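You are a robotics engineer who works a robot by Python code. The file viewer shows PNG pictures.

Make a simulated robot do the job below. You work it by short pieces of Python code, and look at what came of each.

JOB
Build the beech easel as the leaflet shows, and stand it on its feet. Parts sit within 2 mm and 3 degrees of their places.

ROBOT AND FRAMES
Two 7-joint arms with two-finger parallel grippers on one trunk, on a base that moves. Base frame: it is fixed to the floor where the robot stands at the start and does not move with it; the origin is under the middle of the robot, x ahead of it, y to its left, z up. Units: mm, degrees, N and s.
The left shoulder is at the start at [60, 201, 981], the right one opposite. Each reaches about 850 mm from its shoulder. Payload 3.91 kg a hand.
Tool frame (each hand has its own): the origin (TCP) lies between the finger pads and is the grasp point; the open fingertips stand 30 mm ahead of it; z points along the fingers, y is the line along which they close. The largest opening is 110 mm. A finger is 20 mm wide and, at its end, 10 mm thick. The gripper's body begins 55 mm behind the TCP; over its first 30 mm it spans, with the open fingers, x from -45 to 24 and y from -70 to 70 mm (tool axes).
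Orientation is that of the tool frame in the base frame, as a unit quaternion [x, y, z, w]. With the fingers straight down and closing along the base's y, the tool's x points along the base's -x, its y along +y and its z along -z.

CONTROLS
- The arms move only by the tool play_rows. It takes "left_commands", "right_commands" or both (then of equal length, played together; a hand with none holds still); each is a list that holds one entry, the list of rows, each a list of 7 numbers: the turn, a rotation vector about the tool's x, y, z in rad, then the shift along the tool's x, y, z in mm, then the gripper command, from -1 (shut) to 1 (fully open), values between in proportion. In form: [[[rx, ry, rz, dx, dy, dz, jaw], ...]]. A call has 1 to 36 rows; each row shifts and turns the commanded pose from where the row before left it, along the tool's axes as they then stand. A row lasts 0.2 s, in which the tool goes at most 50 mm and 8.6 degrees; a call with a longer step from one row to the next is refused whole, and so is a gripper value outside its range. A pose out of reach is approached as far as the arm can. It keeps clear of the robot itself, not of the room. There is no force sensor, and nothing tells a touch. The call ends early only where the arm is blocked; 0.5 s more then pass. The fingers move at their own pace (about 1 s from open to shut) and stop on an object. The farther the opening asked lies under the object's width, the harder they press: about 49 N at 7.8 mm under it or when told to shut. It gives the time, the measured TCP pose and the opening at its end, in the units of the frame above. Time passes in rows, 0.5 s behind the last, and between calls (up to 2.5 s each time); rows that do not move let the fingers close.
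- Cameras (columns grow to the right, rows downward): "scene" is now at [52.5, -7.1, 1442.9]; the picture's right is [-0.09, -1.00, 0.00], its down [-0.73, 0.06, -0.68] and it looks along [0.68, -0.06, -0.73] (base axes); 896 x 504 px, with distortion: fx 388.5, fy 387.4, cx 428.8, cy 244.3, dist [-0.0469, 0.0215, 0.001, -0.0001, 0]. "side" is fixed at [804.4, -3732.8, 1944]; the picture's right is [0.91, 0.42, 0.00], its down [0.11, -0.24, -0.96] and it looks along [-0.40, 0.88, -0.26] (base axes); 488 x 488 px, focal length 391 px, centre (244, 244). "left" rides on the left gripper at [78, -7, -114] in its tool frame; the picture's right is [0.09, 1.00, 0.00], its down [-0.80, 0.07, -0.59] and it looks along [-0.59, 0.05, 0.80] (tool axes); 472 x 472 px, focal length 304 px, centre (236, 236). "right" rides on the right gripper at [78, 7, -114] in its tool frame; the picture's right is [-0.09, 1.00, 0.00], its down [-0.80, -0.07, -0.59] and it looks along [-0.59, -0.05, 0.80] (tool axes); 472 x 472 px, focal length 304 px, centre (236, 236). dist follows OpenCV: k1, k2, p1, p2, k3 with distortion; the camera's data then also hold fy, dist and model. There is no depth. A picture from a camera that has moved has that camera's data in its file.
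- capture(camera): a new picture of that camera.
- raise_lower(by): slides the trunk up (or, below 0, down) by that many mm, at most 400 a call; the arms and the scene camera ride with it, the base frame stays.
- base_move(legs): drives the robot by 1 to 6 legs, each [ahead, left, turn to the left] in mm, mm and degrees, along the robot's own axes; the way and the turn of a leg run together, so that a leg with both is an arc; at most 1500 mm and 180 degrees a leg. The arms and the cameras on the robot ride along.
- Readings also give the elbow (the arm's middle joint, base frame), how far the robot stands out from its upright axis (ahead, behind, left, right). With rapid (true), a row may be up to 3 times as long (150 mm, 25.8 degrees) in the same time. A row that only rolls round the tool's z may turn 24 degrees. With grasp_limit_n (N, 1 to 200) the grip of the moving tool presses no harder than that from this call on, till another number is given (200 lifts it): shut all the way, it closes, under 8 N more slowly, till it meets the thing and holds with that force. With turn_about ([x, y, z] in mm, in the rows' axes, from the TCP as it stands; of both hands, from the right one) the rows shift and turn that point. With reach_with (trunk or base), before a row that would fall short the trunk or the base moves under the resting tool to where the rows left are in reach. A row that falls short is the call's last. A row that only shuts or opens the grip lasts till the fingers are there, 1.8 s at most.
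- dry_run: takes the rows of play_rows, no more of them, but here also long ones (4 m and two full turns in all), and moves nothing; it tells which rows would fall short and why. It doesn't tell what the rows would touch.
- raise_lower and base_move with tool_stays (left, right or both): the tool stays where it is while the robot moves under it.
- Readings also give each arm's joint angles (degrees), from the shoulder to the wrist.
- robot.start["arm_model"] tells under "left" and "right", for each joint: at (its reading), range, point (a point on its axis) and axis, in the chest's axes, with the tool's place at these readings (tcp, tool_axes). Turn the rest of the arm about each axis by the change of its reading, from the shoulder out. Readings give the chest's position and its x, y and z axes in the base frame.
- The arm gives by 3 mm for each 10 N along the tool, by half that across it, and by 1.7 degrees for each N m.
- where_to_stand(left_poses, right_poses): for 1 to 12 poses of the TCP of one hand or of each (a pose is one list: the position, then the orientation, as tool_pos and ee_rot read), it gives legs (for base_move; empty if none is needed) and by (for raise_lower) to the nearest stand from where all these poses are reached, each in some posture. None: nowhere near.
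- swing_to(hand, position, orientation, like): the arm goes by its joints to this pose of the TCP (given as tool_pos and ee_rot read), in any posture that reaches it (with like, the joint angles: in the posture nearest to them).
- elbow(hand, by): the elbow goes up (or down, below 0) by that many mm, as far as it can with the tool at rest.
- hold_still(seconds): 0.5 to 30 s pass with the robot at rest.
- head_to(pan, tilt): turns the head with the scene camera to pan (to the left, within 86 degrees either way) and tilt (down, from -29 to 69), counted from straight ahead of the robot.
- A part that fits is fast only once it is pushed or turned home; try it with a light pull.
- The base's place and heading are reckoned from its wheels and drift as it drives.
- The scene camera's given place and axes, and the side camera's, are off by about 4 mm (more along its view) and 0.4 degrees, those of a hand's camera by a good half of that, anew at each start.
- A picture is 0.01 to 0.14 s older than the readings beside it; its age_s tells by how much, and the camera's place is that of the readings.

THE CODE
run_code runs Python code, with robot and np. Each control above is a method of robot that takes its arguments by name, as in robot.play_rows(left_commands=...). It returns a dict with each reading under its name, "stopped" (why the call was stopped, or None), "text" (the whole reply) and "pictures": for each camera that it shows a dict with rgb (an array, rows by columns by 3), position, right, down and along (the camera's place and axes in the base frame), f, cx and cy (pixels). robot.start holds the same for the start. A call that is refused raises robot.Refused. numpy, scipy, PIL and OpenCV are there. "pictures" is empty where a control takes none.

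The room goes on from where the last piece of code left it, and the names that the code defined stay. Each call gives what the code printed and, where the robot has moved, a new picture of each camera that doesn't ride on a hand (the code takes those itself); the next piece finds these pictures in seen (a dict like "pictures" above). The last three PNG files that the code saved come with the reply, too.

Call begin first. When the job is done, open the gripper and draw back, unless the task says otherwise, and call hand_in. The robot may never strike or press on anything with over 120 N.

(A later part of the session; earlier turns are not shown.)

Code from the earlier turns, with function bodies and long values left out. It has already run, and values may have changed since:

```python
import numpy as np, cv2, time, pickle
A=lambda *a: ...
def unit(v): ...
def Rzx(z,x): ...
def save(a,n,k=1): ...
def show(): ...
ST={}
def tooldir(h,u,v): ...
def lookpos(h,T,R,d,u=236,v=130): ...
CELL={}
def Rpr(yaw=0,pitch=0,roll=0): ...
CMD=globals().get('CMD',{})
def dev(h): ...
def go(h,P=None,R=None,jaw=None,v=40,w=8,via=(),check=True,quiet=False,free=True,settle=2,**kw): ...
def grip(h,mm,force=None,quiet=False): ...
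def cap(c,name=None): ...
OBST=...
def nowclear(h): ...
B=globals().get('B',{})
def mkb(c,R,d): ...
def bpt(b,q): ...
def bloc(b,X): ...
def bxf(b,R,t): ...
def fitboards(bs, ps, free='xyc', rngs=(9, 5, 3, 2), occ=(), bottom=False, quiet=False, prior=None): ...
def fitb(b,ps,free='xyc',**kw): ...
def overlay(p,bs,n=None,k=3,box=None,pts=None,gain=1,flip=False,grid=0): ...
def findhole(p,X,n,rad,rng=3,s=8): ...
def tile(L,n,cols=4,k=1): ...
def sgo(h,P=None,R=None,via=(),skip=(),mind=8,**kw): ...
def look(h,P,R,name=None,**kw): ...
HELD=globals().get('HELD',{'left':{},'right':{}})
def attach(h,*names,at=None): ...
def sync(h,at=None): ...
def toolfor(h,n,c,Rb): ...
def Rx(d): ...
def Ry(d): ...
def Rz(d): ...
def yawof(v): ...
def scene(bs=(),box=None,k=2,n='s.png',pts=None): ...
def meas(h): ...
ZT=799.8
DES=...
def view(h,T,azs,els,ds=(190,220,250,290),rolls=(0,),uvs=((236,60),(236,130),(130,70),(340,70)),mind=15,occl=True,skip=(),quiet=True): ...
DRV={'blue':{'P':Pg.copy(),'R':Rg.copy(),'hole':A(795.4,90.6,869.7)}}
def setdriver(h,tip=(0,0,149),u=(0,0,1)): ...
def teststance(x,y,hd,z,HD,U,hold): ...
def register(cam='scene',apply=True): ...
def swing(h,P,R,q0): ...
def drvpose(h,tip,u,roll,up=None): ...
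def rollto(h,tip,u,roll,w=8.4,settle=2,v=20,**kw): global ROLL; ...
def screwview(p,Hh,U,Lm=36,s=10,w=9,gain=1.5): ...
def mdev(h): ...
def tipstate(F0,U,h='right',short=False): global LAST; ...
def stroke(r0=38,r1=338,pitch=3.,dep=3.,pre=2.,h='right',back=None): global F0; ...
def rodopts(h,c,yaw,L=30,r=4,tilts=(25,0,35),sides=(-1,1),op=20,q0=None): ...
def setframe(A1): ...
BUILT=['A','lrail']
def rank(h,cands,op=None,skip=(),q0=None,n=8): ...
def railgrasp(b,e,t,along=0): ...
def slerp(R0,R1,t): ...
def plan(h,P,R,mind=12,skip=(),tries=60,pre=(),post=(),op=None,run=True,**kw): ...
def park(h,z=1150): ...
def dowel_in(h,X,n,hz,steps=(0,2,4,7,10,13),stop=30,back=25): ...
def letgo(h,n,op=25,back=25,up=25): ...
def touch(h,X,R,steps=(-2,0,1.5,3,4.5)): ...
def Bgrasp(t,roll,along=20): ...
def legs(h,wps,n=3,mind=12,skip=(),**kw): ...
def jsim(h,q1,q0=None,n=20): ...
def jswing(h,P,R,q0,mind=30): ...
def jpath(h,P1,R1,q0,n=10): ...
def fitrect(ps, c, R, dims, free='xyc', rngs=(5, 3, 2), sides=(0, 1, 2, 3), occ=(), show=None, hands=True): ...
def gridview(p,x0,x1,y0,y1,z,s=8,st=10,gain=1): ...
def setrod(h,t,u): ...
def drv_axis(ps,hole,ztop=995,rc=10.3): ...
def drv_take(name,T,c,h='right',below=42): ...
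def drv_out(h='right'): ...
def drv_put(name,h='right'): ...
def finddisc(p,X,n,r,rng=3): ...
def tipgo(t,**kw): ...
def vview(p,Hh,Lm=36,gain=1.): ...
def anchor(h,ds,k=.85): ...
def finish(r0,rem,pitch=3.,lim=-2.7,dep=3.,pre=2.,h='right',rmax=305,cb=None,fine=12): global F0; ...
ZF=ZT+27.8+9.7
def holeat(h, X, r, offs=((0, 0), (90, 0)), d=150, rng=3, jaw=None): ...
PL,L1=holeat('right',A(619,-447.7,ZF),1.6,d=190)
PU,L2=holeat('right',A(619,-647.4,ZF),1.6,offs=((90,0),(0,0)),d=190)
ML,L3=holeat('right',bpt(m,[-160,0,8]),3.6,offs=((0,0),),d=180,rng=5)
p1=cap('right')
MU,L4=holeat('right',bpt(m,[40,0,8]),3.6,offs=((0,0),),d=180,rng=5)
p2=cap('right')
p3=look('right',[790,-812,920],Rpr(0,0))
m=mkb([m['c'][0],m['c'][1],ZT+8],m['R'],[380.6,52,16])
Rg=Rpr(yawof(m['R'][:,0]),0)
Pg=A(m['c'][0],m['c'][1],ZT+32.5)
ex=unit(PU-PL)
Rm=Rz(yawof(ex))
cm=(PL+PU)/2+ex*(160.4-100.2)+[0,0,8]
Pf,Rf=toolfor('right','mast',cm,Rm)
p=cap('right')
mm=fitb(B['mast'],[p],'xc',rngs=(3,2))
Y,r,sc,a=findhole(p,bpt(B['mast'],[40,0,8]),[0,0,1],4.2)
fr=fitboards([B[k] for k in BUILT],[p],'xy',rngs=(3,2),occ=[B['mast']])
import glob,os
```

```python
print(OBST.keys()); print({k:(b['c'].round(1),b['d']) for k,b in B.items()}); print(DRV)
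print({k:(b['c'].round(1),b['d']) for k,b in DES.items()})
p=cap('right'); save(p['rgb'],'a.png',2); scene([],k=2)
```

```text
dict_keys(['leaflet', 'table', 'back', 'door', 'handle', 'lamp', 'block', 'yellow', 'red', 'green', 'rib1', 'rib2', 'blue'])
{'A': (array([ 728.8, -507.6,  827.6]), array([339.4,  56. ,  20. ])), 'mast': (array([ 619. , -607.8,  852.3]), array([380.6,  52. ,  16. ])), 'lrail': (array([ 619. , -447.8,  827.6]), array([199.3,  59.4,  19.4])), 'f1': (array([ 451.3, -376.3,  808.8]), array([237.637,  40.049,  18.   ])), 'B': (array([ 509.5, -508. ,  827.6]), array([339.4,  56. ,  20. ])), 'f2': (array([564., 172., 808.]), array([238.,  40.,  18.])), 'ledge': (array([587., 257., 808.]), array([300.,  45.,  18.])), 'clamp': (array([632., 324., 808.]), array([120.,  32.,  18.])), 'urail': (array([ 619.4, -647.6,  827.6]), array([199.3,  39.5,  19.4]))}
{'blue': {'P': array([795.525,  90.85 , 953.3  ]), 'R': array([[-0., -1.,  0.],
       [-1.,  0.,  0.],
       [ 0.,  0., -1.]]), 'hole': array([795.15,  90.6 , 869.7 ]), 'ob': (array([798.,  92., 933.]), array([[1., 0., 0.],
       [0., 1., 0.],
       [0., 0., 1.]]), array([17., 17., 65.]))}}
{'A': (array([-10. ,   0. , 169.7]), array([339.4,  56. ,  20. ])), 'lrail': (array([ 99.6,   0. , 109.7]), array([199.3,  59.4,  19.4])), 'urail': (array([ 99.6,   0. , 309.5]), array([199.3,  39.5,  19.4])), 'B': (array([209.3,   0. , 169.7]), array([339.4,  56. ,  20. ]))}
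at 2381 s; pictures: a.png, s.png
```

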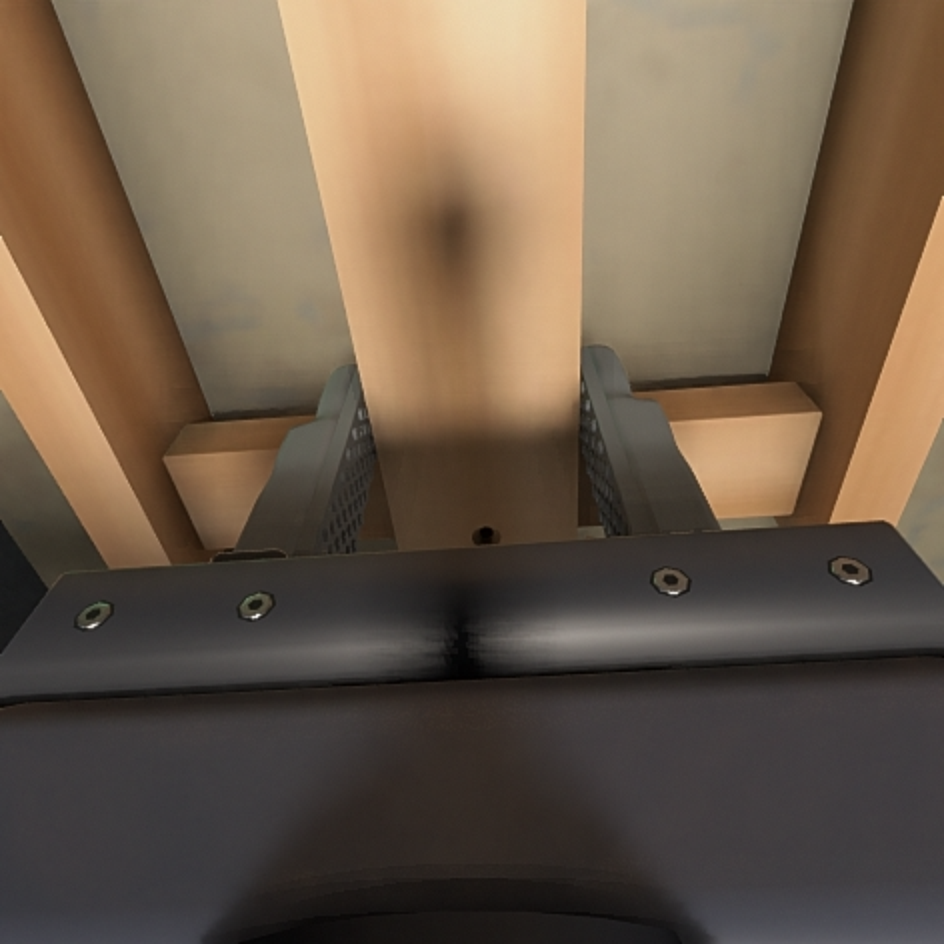

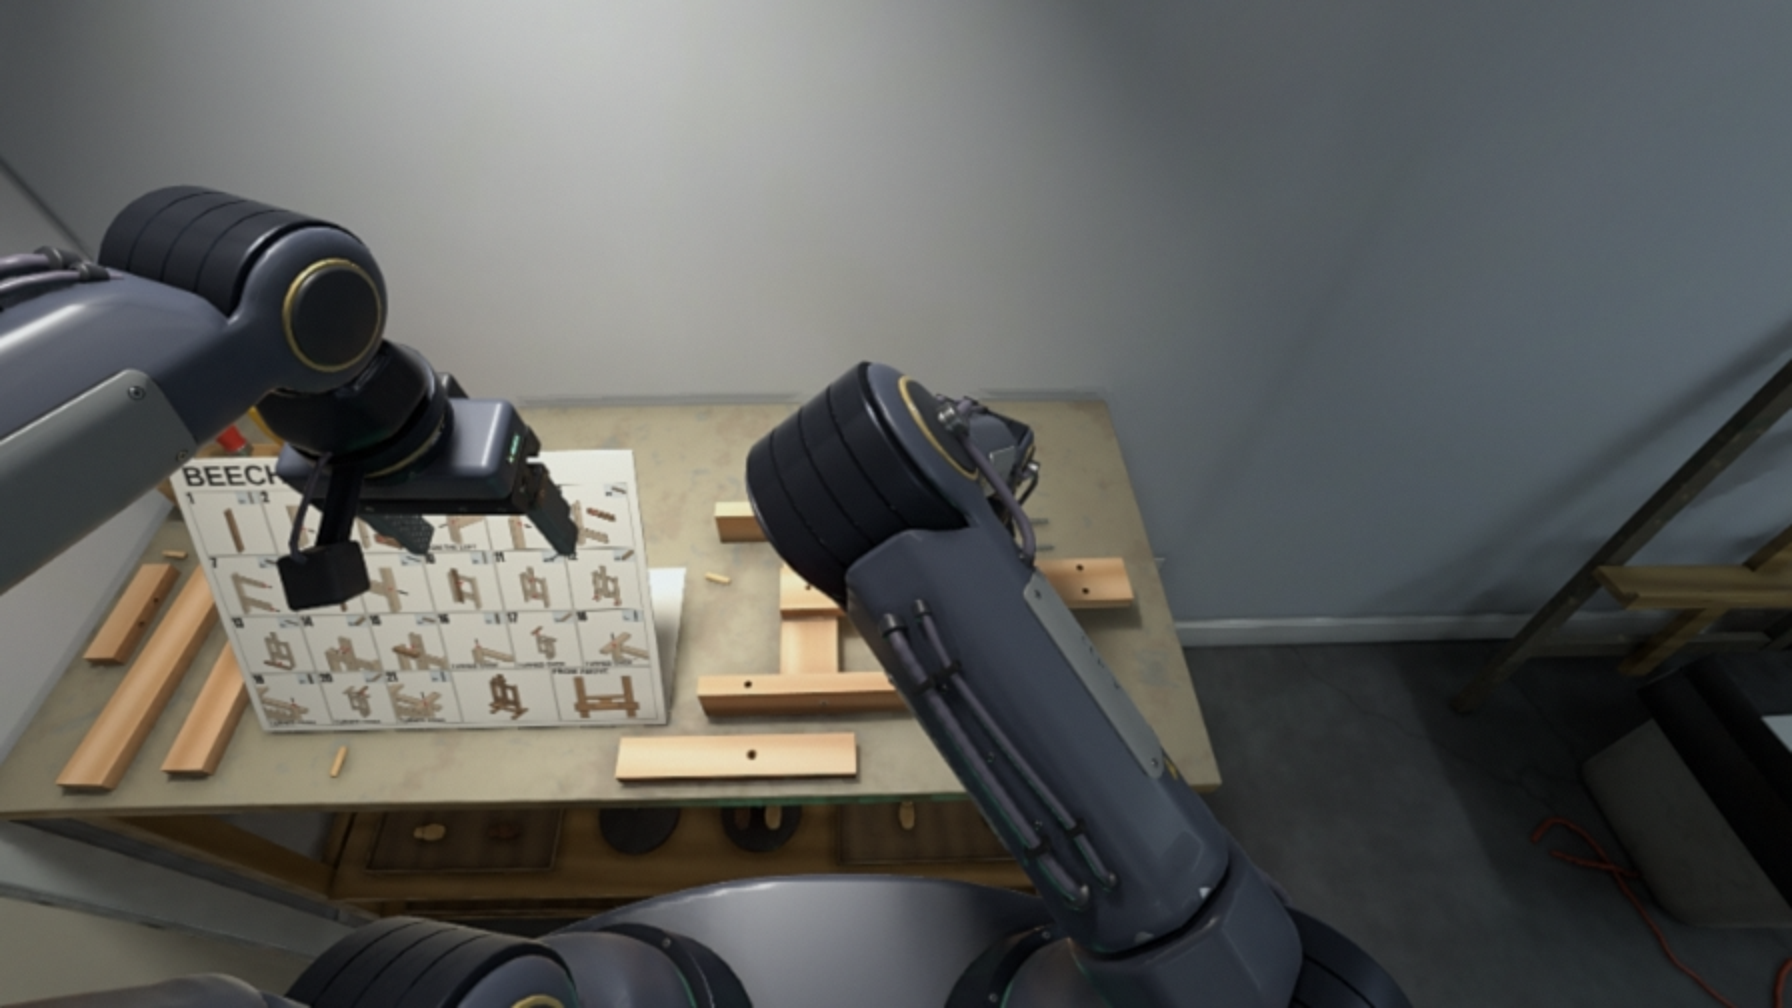

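```python
print({k:v.shape for k,v in CELL.items()})
tile([CELL[k] for k in (10,11,12,13,14,15)],'a.png',cols=3)
```

```text
{12: (608, 608, 3), 6: (608, 608, 3), 5: (608, 608, 3), 4: (608, 608, 3), 10: (608, 608, 3), 11: (608, 608, 3), 16: (608, 608, 3), 17: (608, 608, 3), 18: (608, 608, 3), 'above': (608, 832, 3), 'fin': (608, 832, 3), 1: (608, 608, 3), 2: (608, 608, 3), 3: (608, 608, 3), 9: (608, 608, 3), 8: (608, 608, 3), 7: (608, 608, 3), 13: (608, 608, 3), 14: (608, 608, 3), 15: (608, 608, 3), 21: (608, 608, 3), 20: (608, 608, 3), 19: (608, 608, 3)}
at 2381 s; pictures: a.png
```

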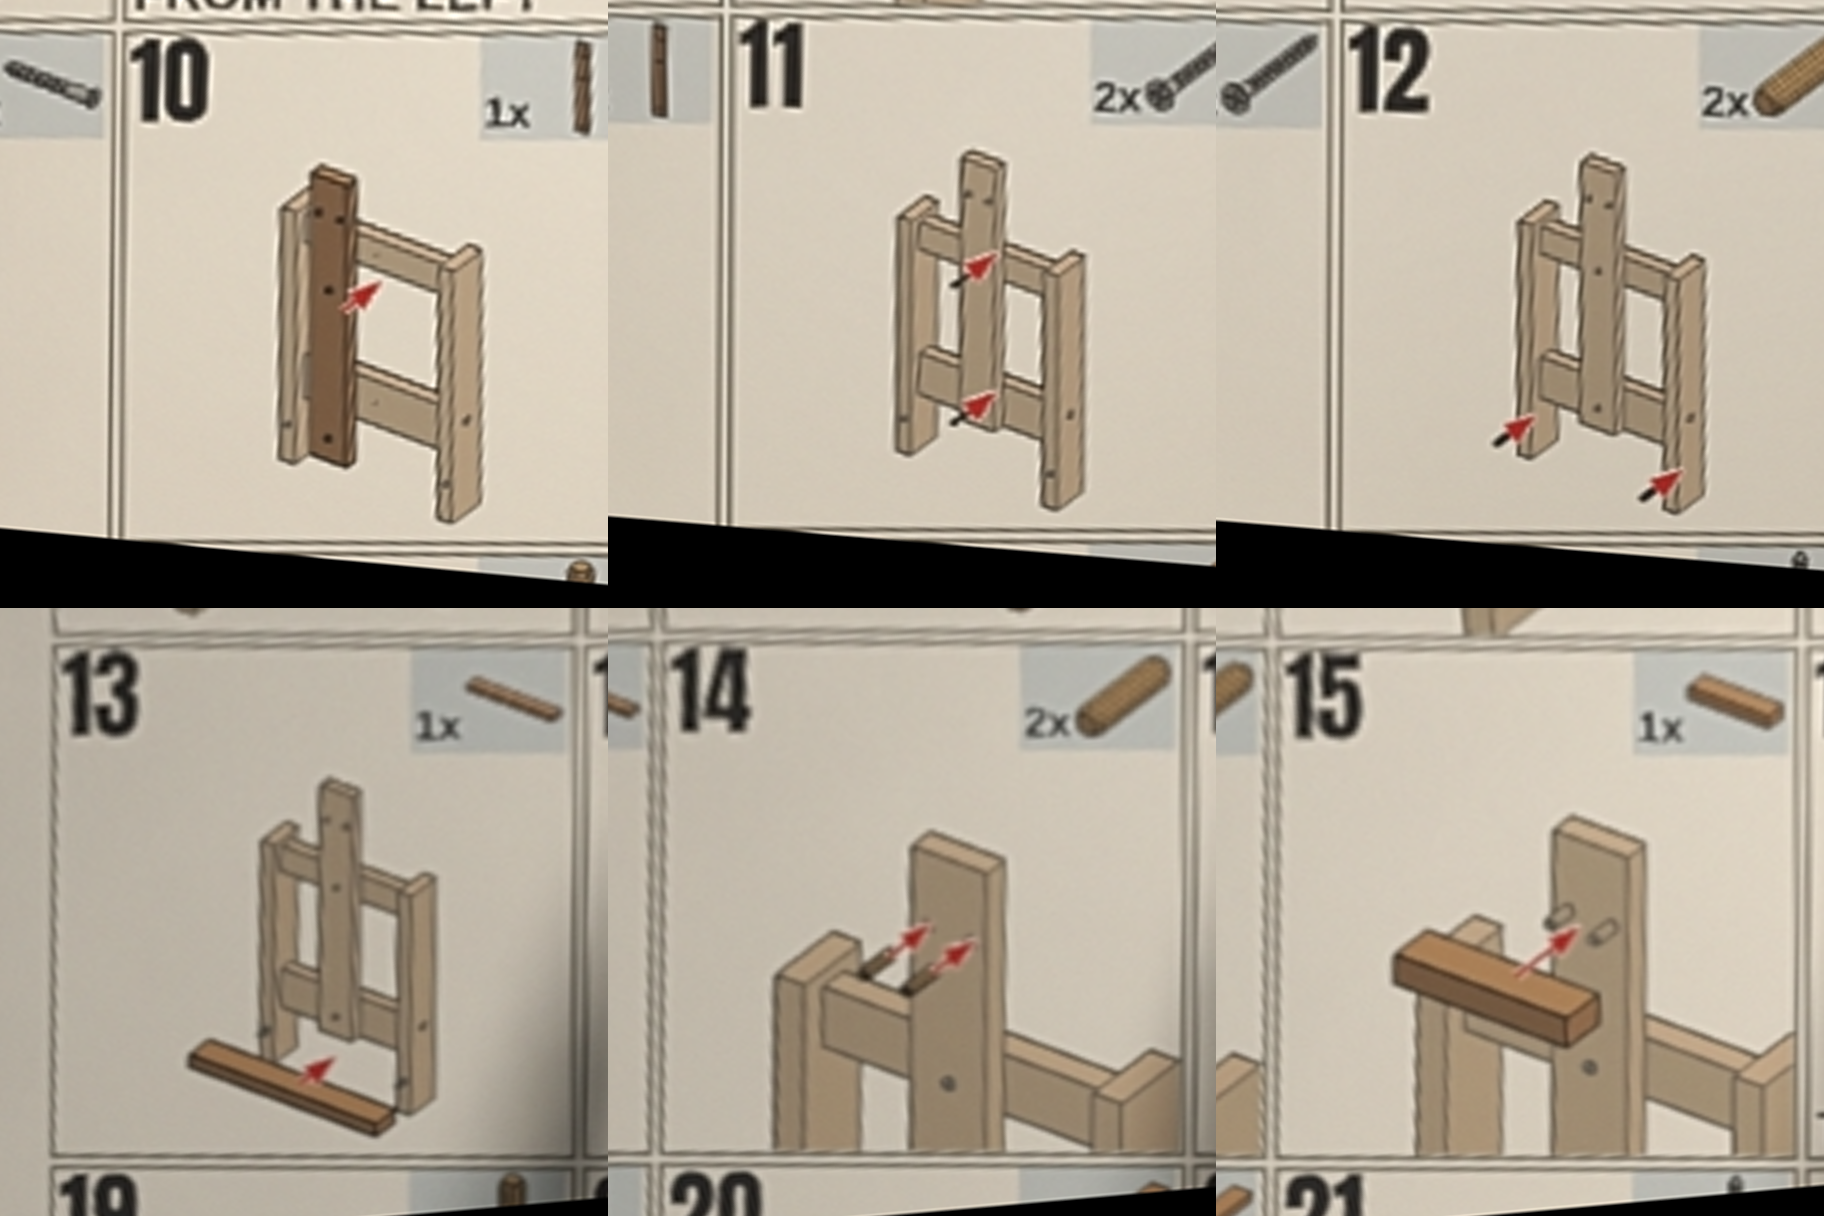

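```python
h='right'
print(anchor(h,[mdev(h),mdev(h)],.9))
go(h,Pf+[0,0,3],Rf,v=3,free=False); sync(h); print(mdev(h)[:3],np.degrees(mdev(h)[3:]))
pr=cap('right')
pl=view('left',[619,-440,850],[-75,-90,-60],[55,45,65],ds=(200,230,260,300),uvs=((236,130),(236,100)))
fr=[B[n] for n in BUILT]
for p in (pr,pl):
    f=fitboards(fr,[p],'xyc',rngs=(5,3,2),occ=[B['mast']]); m=fitb(B['mast'],[p],'xyc',rngs=(5,3,2),occ=fr)
overlay(pl,fr+[B['mast']],'a.png',3)
```

```text
[-1.27 -0.37  0.33  0.23  0.15  0.28]
right at [ 620.5 -609.7  873.9] err [ 1.4 -2.2  1.2] rot [-0.3 -0.4 -0.4] open 51.9 elb [ 418. -494. 1290.] 
[ 0.537 -0.691  1.137] [-0.343 -0.315 -0.413]
view left d 200 az -60 el 55 roll 0 (236, 100) {}
fit xyc [-1.17 -1.46  0.03] n 63 inl 0.65 c [ 727.6 -509.1  827.6] d [339.4  56.   20. ] ax [ 0.002 -1.     0.   ]
fit xyc [ 0.49 -0.   -0.22] n 22 inl 1.0 c [ 619.5 -607.8  848.3] d [380.6  52.   16. ] ax [-0.004 -1.    -0.   ]
fit xyc [-0.9  -0.95  0.09] n 247 inl 0.8 c [ 727.9 -508.6  827.6] d [339.4  56.   20. ] ax [ 0.003 -1.     0.   ]
fit xyc [ 0.94 -1.05 -0.35] n 80 inl 0.99 c [ 619.9 -608.9  848.3] d [380.6  52.   16. ] ax [-0.006 -1.    -0.   ]
at 2385 s; pictures: scene, side, a.png
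```

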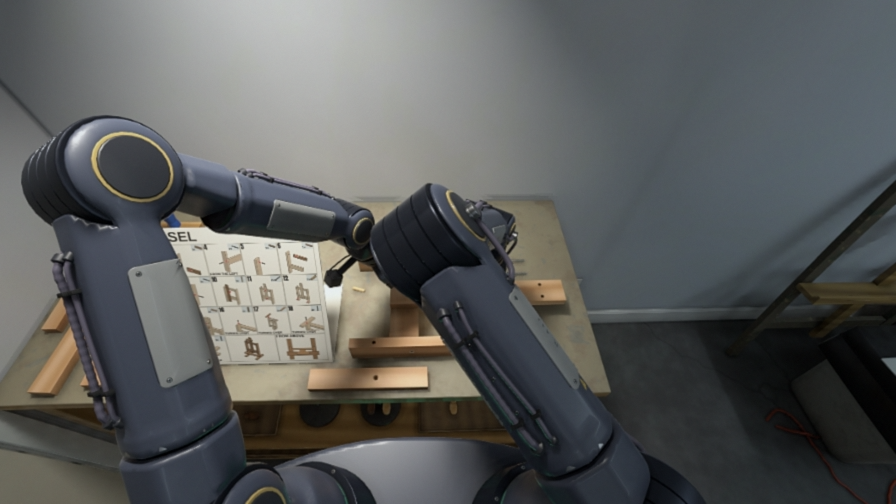

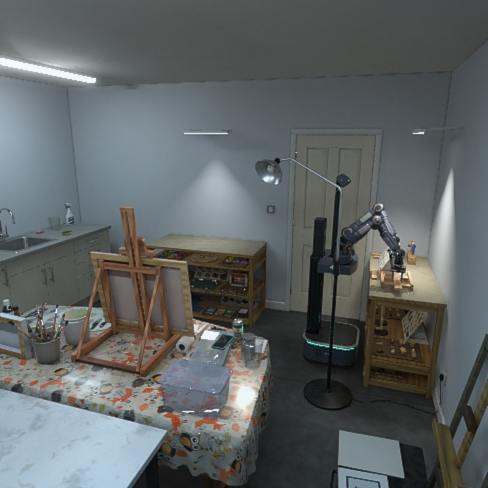

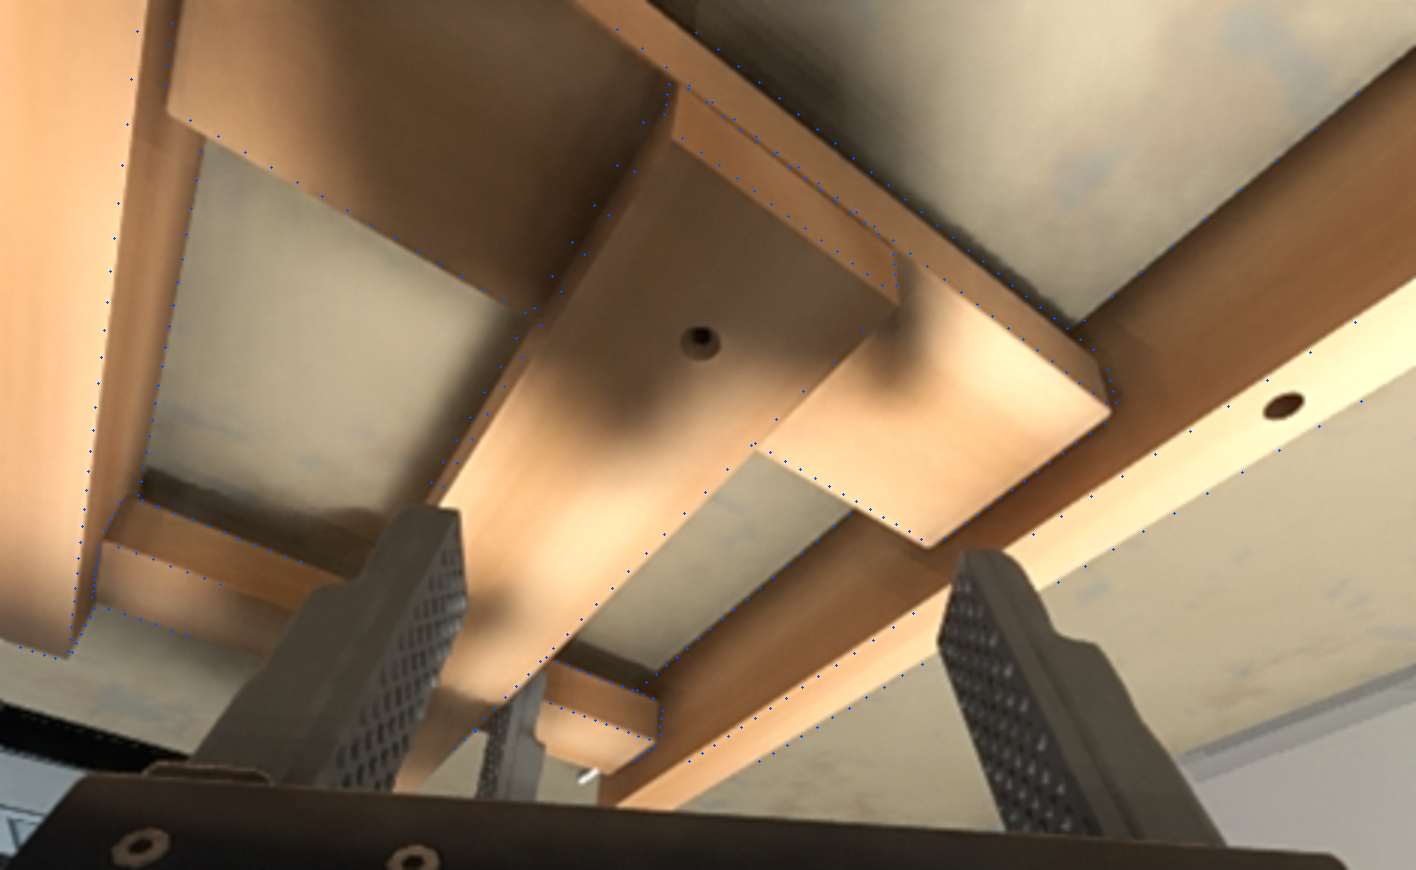

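```python
h='right'
P,R=CMD[h]; go(h,P+[-1.3,0,-2.5],Rz(.4)@Rx(.25)@Ry(.2)@R,v=2,free=False); print(mdev(h)[:3],np.degrees(mdev(h)[3:]))
def relm(ps,free='xyc',z=None):
    Pm,Rm=meas('right'); m0=bxf(HELD['right']['mast'],Rm,Pm) if HELD['right'] else B['mast']
    fr=[B[n] for n in BUILT]
    f=fitboards(fr,ps,'xyc',rngs=(5,3,2),occ=[m0],quiet=True); m=fitb(m0,ps,free,rngs=(5,3,2),occ=fr,quiet=True)
    T=lambda X: bpt(f[0],bloc(B['A'],X))
    lo=bpt(m,[-160.4,0,-8]); up=bpt(m,[40,0,-8])
    print('lower',(lo-T(A(619,-447.3,837.3))).round(2),'upper',(up-T(A(619,-648,837.3))).round(2),'frame',(f[0]['c']-B['A']['c']).round(1))
    return f,m
pr=cap('right'); pl=cap('left')
relm([pr]); relm([pl]); f,m=relm([pl],'xyzabc')
overlay(pl,f+[m],'a.png',3)
```

```text
right at [ 617.  -607.1  871.8] err [-0.7  0.4  1.6] rot [ 0.  -0.4 -0.4] open 51.9 elb [ 418. -494. 1295.] 
[-0.038  0.847  1.042] [ 0.089 -0.409 -0.467]
lower [-1.1   0.36  2.48] upper [-0.99  0.66  1.3 ] frame [-0.4  1.1  0. ]
lower [ 1.08 -0.71  2.48] upper [ 0.47 -0.4   1.3 ] frame [-0.9 -0.7  0. ]
lower [2.77 1.68 0.01] upper [ 14.39   3.76 -23.78] frame [-0.9 -0.7  0. ]
at 2386 s; pictures: scene, side, a.png
```

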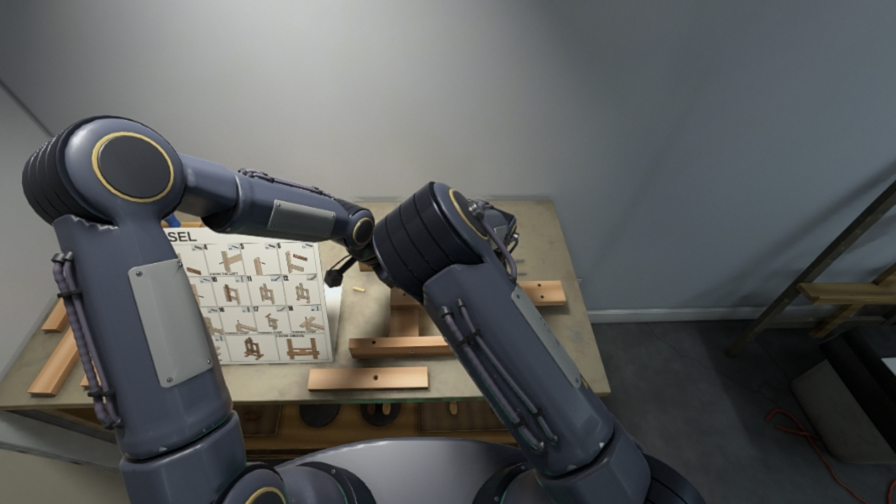

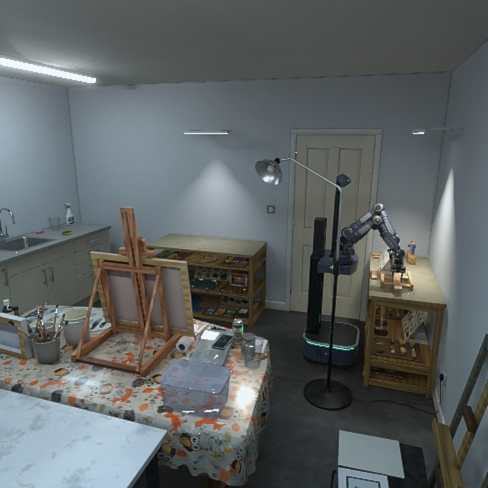

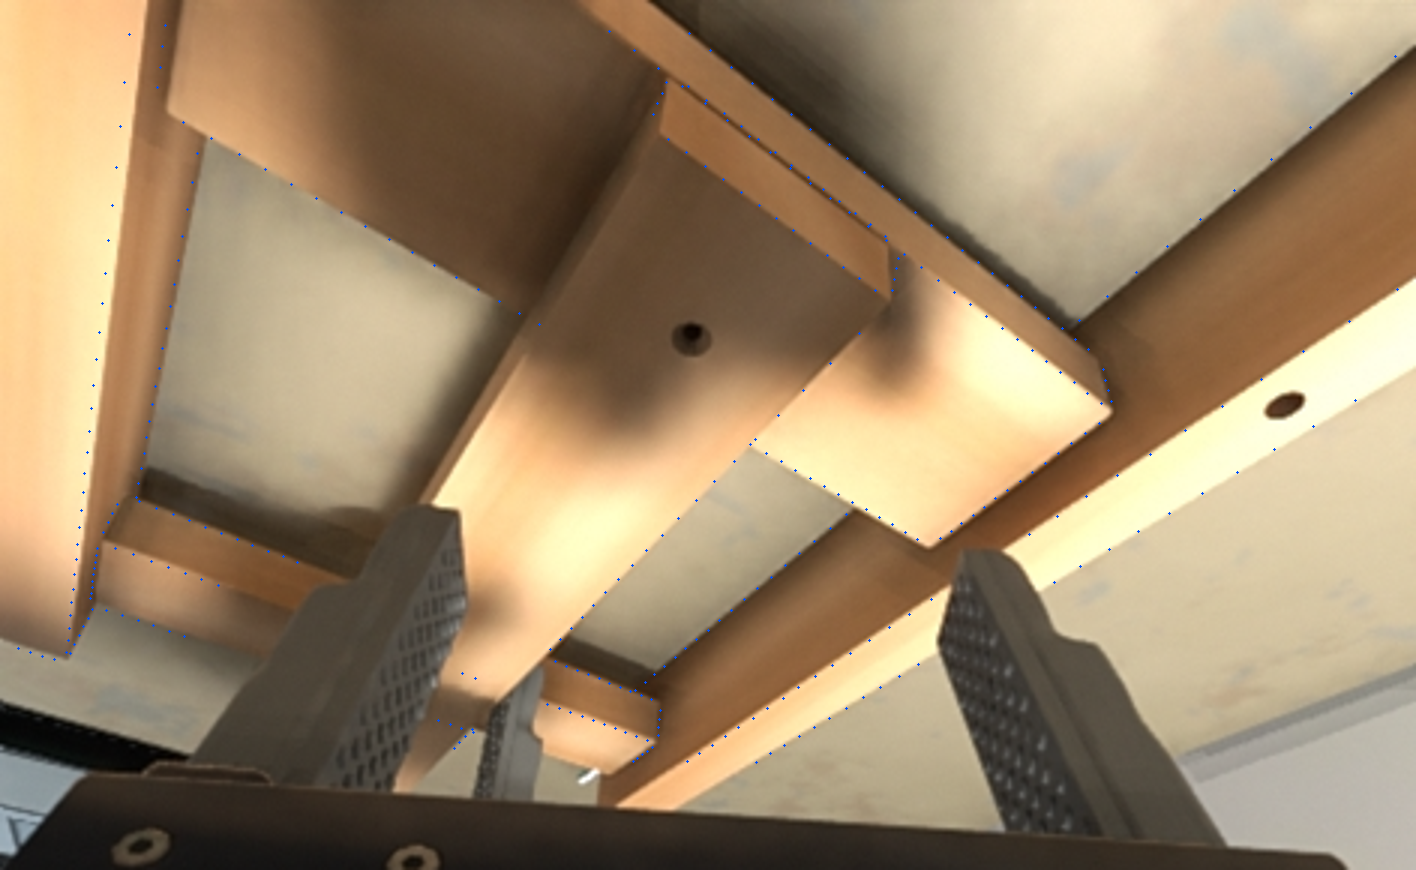

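```python
h='right'
P,R=CMD[h]; go(h,P+[0,0,-2.],Rx(-.2)@R,v=1.5,free=False); print(mdev(h)[:3],np.degrees(mdev(h)[3:]))
pr=cap('right'); pl=cap('left')
def relm(ps,free='xyc'):
    m0=mkb([619,-607.7,845.3],B['mast']['R'],B['mast']['d']); m0['R']=Rz(-90)
    fr=[B[n] for n in BUILT]
    f=fitboards(fr,ps,'xyc',rngs=(5,3,2),occ=[m0],quiet=True); m=fitb(m0,ps,free,rngs=(5,3,2),occ=fr,quiet=True)
    T=lambda X: bpt(f[0],bloc(B['A'],X))
    lo=bpt(m,[-160.4,0,-8]); up=bpt(m,[40,0,-8])
    print('lower',(lo-T(A(619,-447.3,837.3))).round(2),'upper',(up-T(A(619,-648,837.3))).round(2),'frame',(f[0]['c']-B['A']['c']).round(1))
    return f,m
relm([pr]); f,m=relm([pl])
overlay(pl,f+[m],'a.png',3)
```

```text
right at [ 617.  -606.7  871.7] err [-0.7  0.8  3.5] rot [-0.1 -0.2 -0.3] open 51.9 elb [ 419. -498. 1291.] 
[-0.21   0.526  2.882] [ 0.006 -0.177 -0.35 ]
lower [-2.2  -0.18  0.  ] upper [-0.96  0.12  0.  ] frame [-0.6  0.2  0. ]
lower [ 1.06 -1.68  0.  ] upper [ 0.95 -1.38  0.  ] frame [-1.  -0.6  0. ]
at 2387 s; pictures: scene, side, a.png
```

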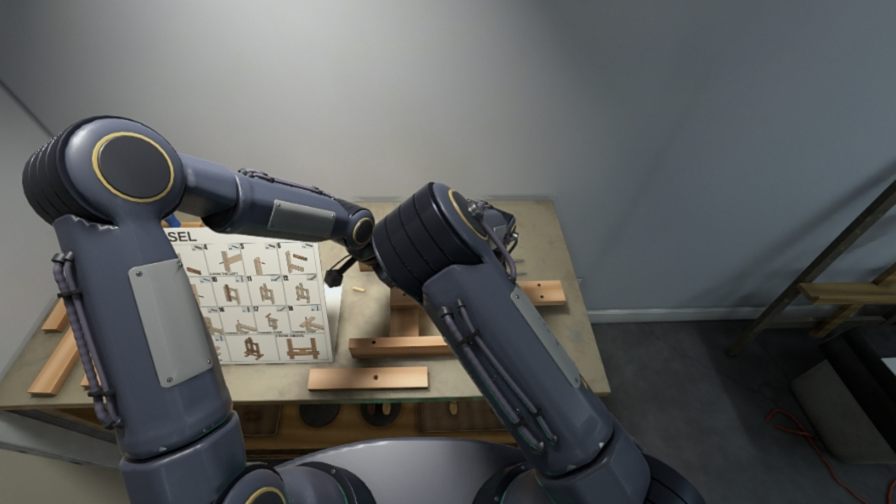

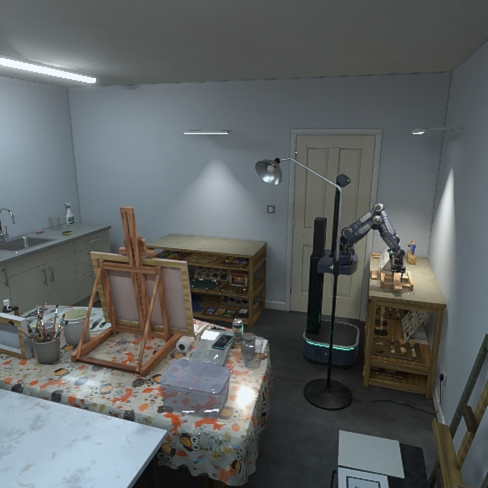

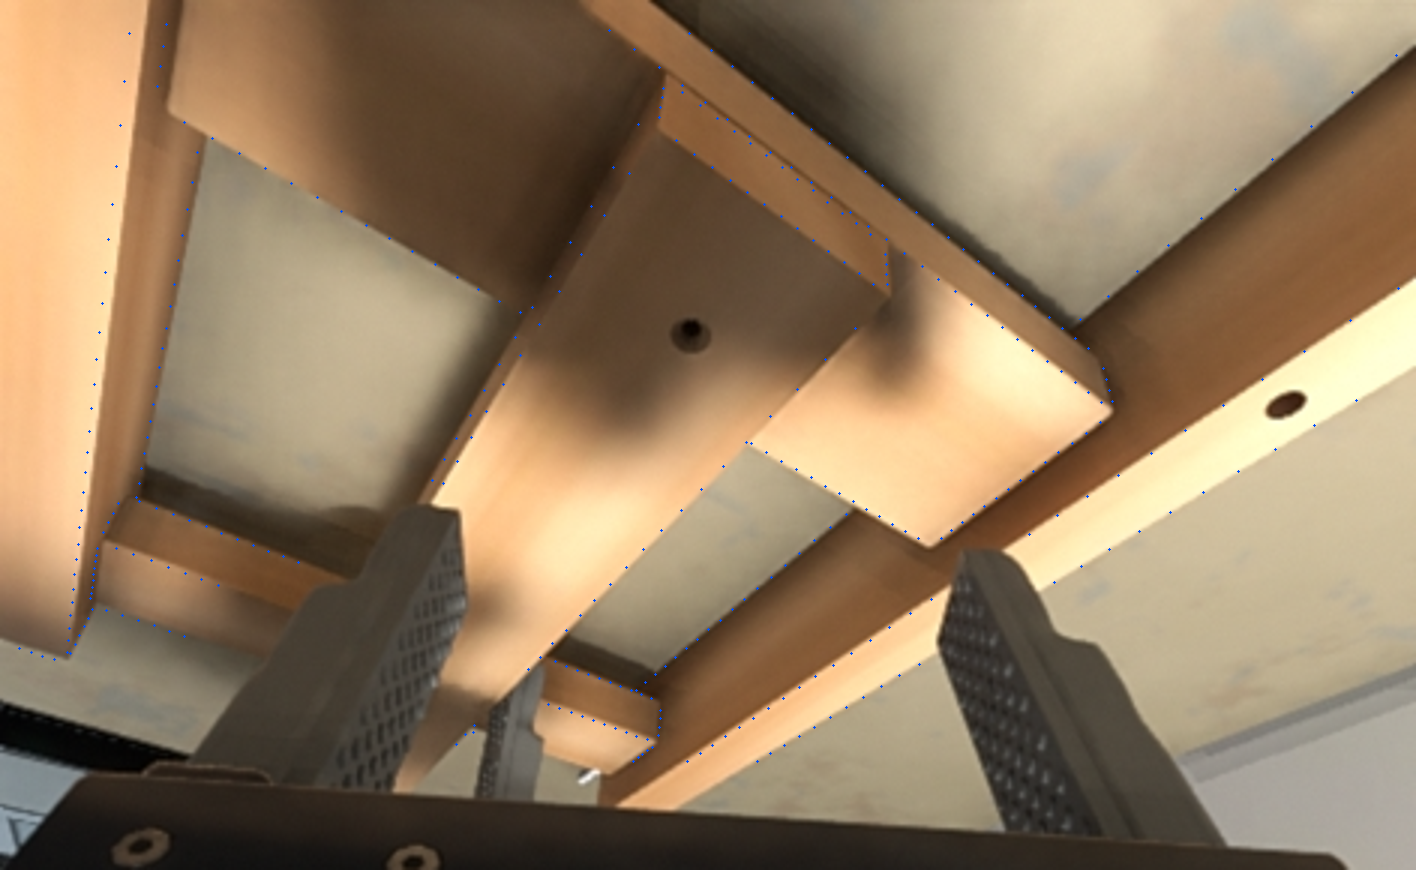

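```python
h='right'
P,R=CMD[h]; go(h,P+[0,0,1.5],R,v=1.5,free=False,quiet=True); grip(h,75); HELD[h]={}
B['mast']=mkb([619,-607.7,845.3],Rz(-90),B['mast']['d'])
go(h,P+[0,0,60],R,v=15,quiet=True)
park('left')
def down(h,X,d=150,yaw=0,uv=(236,110)):
    # camera straight above X
    t=tooldir(h,*uv); R=Rzx([0,0,-1],Rpr(yaw,0)[:,0])@Rzx(t,[1,0,0]).T; return lookpos(h,X,R,d,*uv),R
park('right'); show()
rank('right',[((y,yaw),*down('right',A(619,y,853.3),170,yaw)) for y in(-447,-648) for yaw in (0,45,90,-45)],op=75)
```

```text
right opening 75.5 dev [ 0.6 -0.1  0.7] [-0.1 -0.1 -0.5]
plan left try 0 {}
left home None [-5.8, -10.9, 8.7, 113.7, -21.2, 73.0, 18.4]
plan right try 0 {}
right home None [-11.8, -10.5, 2.8, 113.4, -21.9, 73.3, 18.4]
left [ 466.199 -260.409 1200.4  ] z [ 0.174 -0.003 -0.985] x [-0.984  0.027 -0.174] open 84.5 q [-5.8, -10.8, 8.7, 113.8, -21.2, 72.8, 18.4]
right [ 451.907 -719.535 1200.2  ] z [ 0.17  -0.    -0.985] x [-0.985  0.03  -0.17 ] open 75.5 q [-11.8, -10.5, 2.8, 113.4, -21.9, 73.3, 18.4]
right (-447, 0) 0.0 {'mast': (14, 'hand'), 'lrail': (26, 'hand'), 'A': (49, 'hand')} [-22, 77, 1, 53, -13, 71, 30] [491, -603, 1250]
right (-447, 45) 0.0 {'mast': (22, 'hand'), 'lrail': (24, 'hand'), 'A': (28, 'hand')} [-29, 82, 2, 48, -22, 76, -6] [480, -559, 1237]
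right (-447, 90) 0.0 {'leaflet': (8, 'fore'), 'mast': (16, 'hand'), 'lrail': (29, 'hand')} [-35, 77, 2, 62, -31, 67, -37] [459, -541, 1271]
right (-447, -45) 0.0 {'mast': (8, 'hand'), 'lrail': (26, 'hand'), 'A': (34, 'hand')} [-17, 67, -1, 72, -7, 53, 67] [480, -651, 1293]
right (-648, 0) 0.0 {'mast': (14, 'hand'), 'urail': (29, 'hand'), 'A': (50, 'hand')} [-3, 63, -1, 69, -19, 65, 14] [482, -730, 1285]
right (-648, 45) 0.0 {'mast': (10, 'hand'), 'urail': (24, 'hand'), 'A': (29, 'hand')} [-10, 64, 0, 73, -30, 64, -16] [481, -692, 1294]
right (-648, 90) 0.0 {'mast': (12, 'hand'), 'urail': (31, 'hand'), 'A': (49, 'hand')} [-15, 59, 1, 88, -43, 52, -43] [463, -679, 1324]
right (-648, -45) 0.0 {'mast': (8, 'hand'), 'urail': (26, 'hand'), 'A': (34, 'hand')} [3, 56, -2, 79, -11, 54, 47] [460, -771, 1307]
at 2400 s; pictures: scene, side
```

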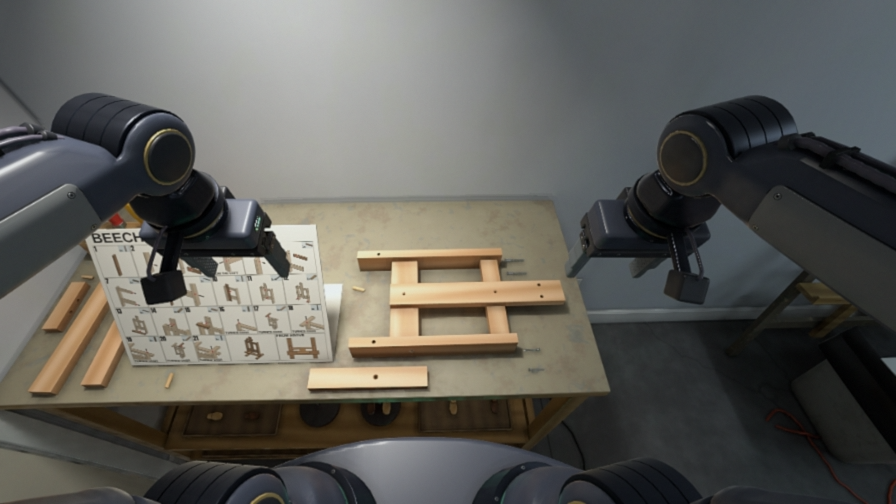

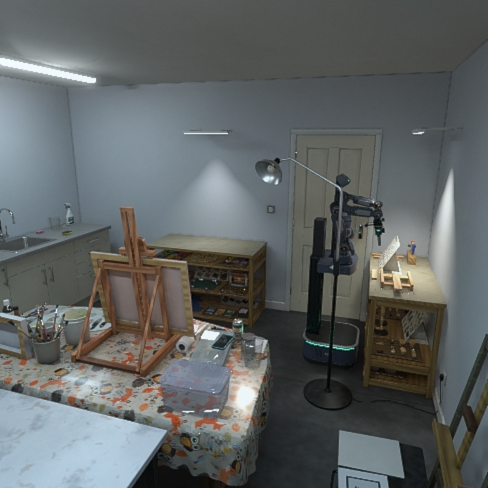

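```python
h='right'; PS={}
for y in (-648,-447.5):
    P,R=down(h,A(619,y,853.3),185,0,(236,130)); plan(h,P,R,mind=10,jaw=100); PS[y]=cap(h)
L=[]
for y,p in PS.items():
    f,m=relm([p]); X,r,sc,a=findhole(p,[619,y,853.3],[0,0,1],4.2); print(X,r,sc)
    L.append(overlay(p,f+[m],None,2)); 
tile(L,'a.png',2)
tile([gridview(p,600,640,y-20,y+20,853.3,s=14,gain=1.3) for y,p in PS.items()],'b.png',2)
```

```text
plan right try 0 {'mast': (23, 'hand')}
plan right try 0 {'mast': (23, 'hand')}
lower [-0.13  0.32  0.  ] upper [0.54 0.62 0.  ] frame [ 0.  -0.4  0. ]
[ 619.375 -647.625  853.3  ] 4.0 0.2686251392971582
lower [-0.66  0.14  0.  ] upper [-0.12  0.44  0.  ] frame [-0.  -0.3  0. ]
[ 618.5   -447.875  853.3  ] 4.0 0.23365041904104666
at 2405 s; pictures: scene, side, a.png, b.png
```

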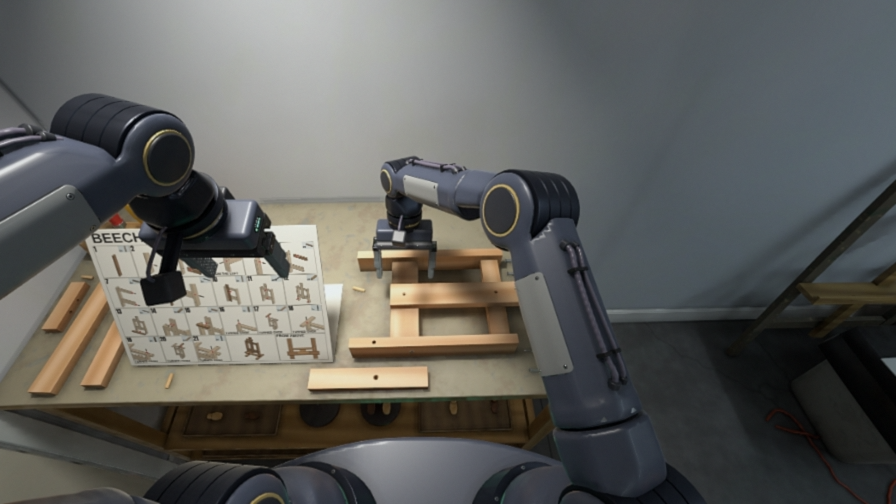

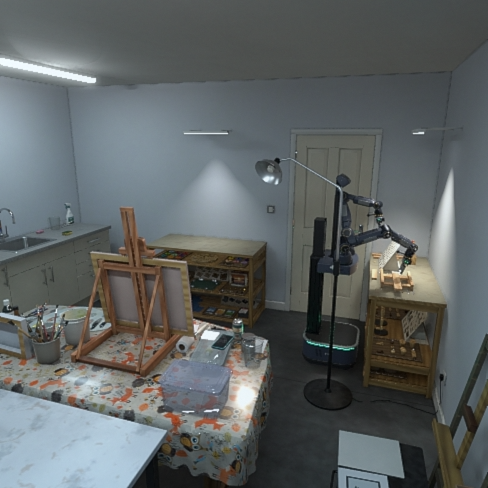

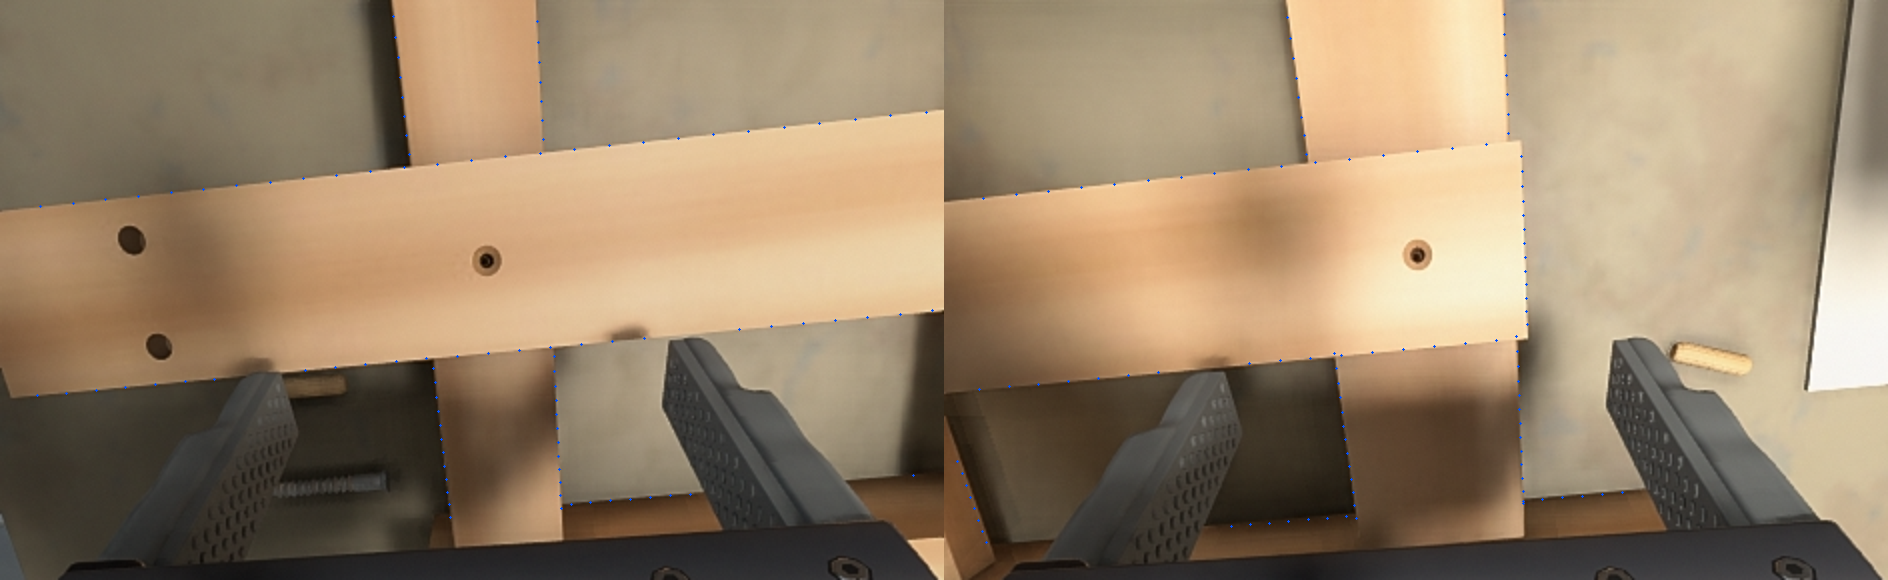

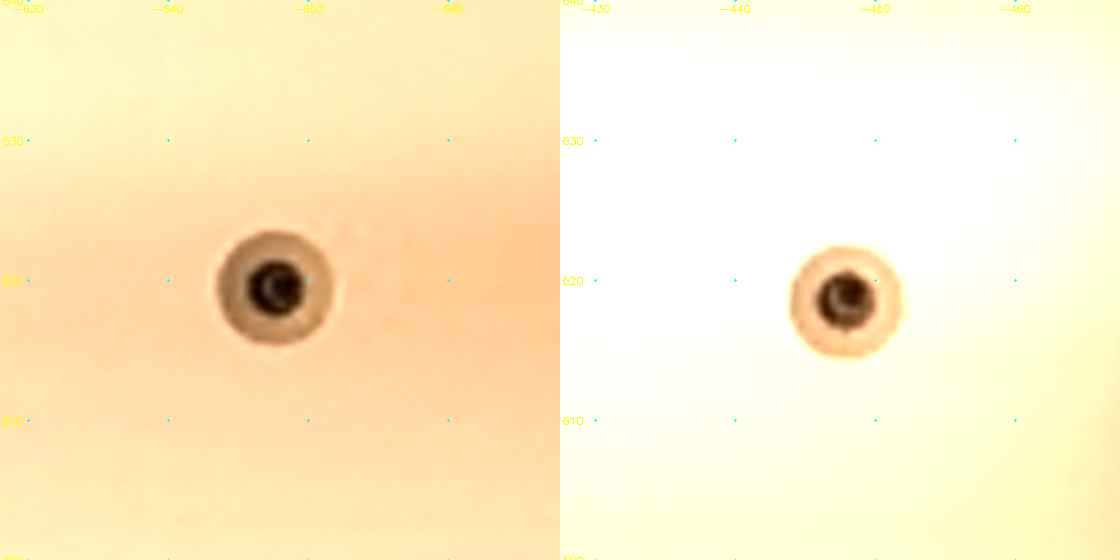

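```python
h='right'
B['mast']=mkb([619.1,-607.6,845.3],Rz(-89.8),B['mast']['d']); HU=A(619.4,-647.7,853.3); HL=A(618.5,-447.8,853.3)
P,R=down(h,A(484,-722,ZT),190,0,(236,130)); plan(h,P,R,mind=10,jaw=100); p=cap(h)
save(gridview(p,445,525,-750,-690,ZT+3,s=14,gain=1.3),'a.png'); save(p['rgb'],'b.png',2)
```

```text
plan right try 1 {'table': (25, 'hand'), 'B': (-9, 'hand'), 'urail': (-2, 'hand')}
STOPPED stopped in row 15 (right hand): the arm was blocked; the commanded pose is now the measured one
Traceback (most recent call last):
  File "code221", line 3, in <module>
    P,R=down(h,A(484,-722,ZT),190,0,(236,130)); plan(h,P,R,mind=10,jaw=100); p=cap(h)
                                                ~~~~^^^^^^^^^^^^^^^^^^^^^^^
RuntimeError: stopped: stopped in row 15 (right hand): the arm was blocked; the commanded pose is now the measured one
at 2409 s; pictures: scene, side
```

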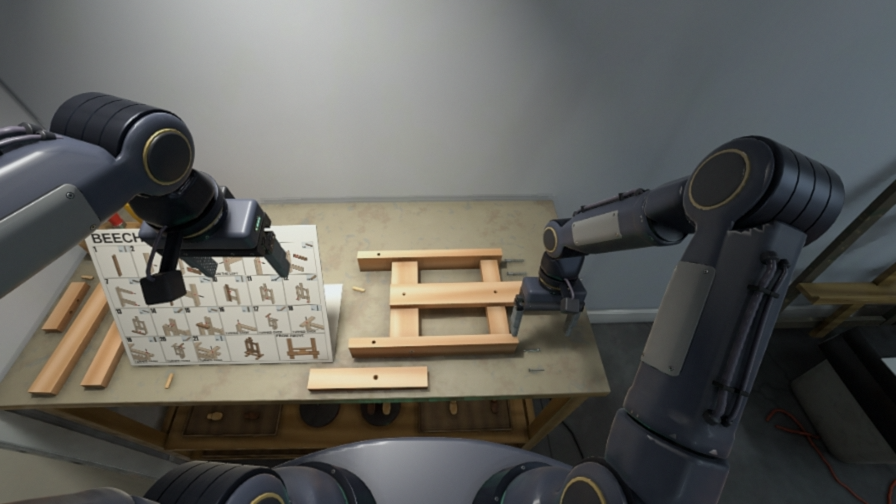

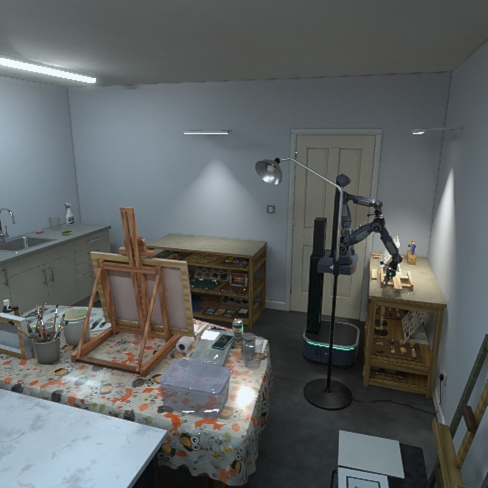

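```python
h='right'; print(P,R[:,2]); show(); print(nowclear(h))
src=open('lib16.py').read()
src=src.replace("why=[]\n","why=[]\n    hit={k:(round(float(v[0]),1),v[1]) for k,v in end.items() if v[0]<floor and v[1] in('hand','held')}\n    if hit: raise RuntimeError('end pose too near %s'%hit)\n").replace("run=True,**kw)","run=True,floor=5,**kw)").replace("return min(mind,now","return max(min(floor,3),min(mind,now").replace("else 99)\n","else 99))\n")
open('lib16.py','w').write(src); exec(src); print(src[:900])
sgo(h,CMD[h][0]+[0,0,50],mind=-1,quiet=True)
p=cap(h); save(p['rgb'],'b.png',2)
```

```text
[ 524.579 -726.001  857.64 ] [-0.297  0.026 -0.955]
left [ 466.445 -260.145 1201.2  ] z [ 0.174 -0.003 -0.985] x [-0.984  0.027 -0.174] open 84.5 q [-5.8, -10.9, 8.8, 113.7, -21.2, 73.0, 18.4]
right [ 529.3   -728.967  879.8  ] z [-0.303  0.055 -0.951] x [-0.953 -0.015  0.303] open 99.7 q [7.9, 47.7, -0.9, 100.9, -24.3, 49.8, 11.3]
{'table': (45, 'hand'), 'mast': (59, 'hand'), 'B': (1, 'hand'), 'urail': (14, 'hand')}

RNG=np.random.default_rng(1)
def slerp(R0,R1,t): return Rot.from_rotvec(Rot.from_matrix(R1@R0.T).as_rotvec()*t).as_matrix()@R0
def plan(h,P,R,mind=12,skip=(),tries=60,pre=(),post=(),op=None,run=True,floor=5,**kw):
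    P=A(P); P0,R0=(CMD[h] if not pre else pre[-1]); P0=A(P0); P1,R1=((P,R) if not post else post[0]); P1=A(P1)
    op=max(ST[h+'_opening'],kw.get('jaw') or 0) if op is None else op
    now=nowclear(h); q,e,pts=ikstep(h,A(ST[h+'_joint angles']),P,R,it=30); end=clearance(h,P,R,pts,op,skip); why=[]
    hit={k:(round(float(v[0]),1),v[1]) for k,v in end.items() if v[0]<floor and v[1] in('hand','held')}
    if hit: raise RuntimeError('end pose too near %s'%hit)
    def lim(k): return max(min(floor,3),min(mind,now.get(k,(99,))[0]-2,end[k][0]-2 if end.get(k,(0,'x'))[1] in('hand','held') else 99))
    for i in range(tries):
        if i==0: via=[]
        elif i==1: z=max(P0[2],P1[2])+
at 2410 s; pictures: scene, side, b.png
```

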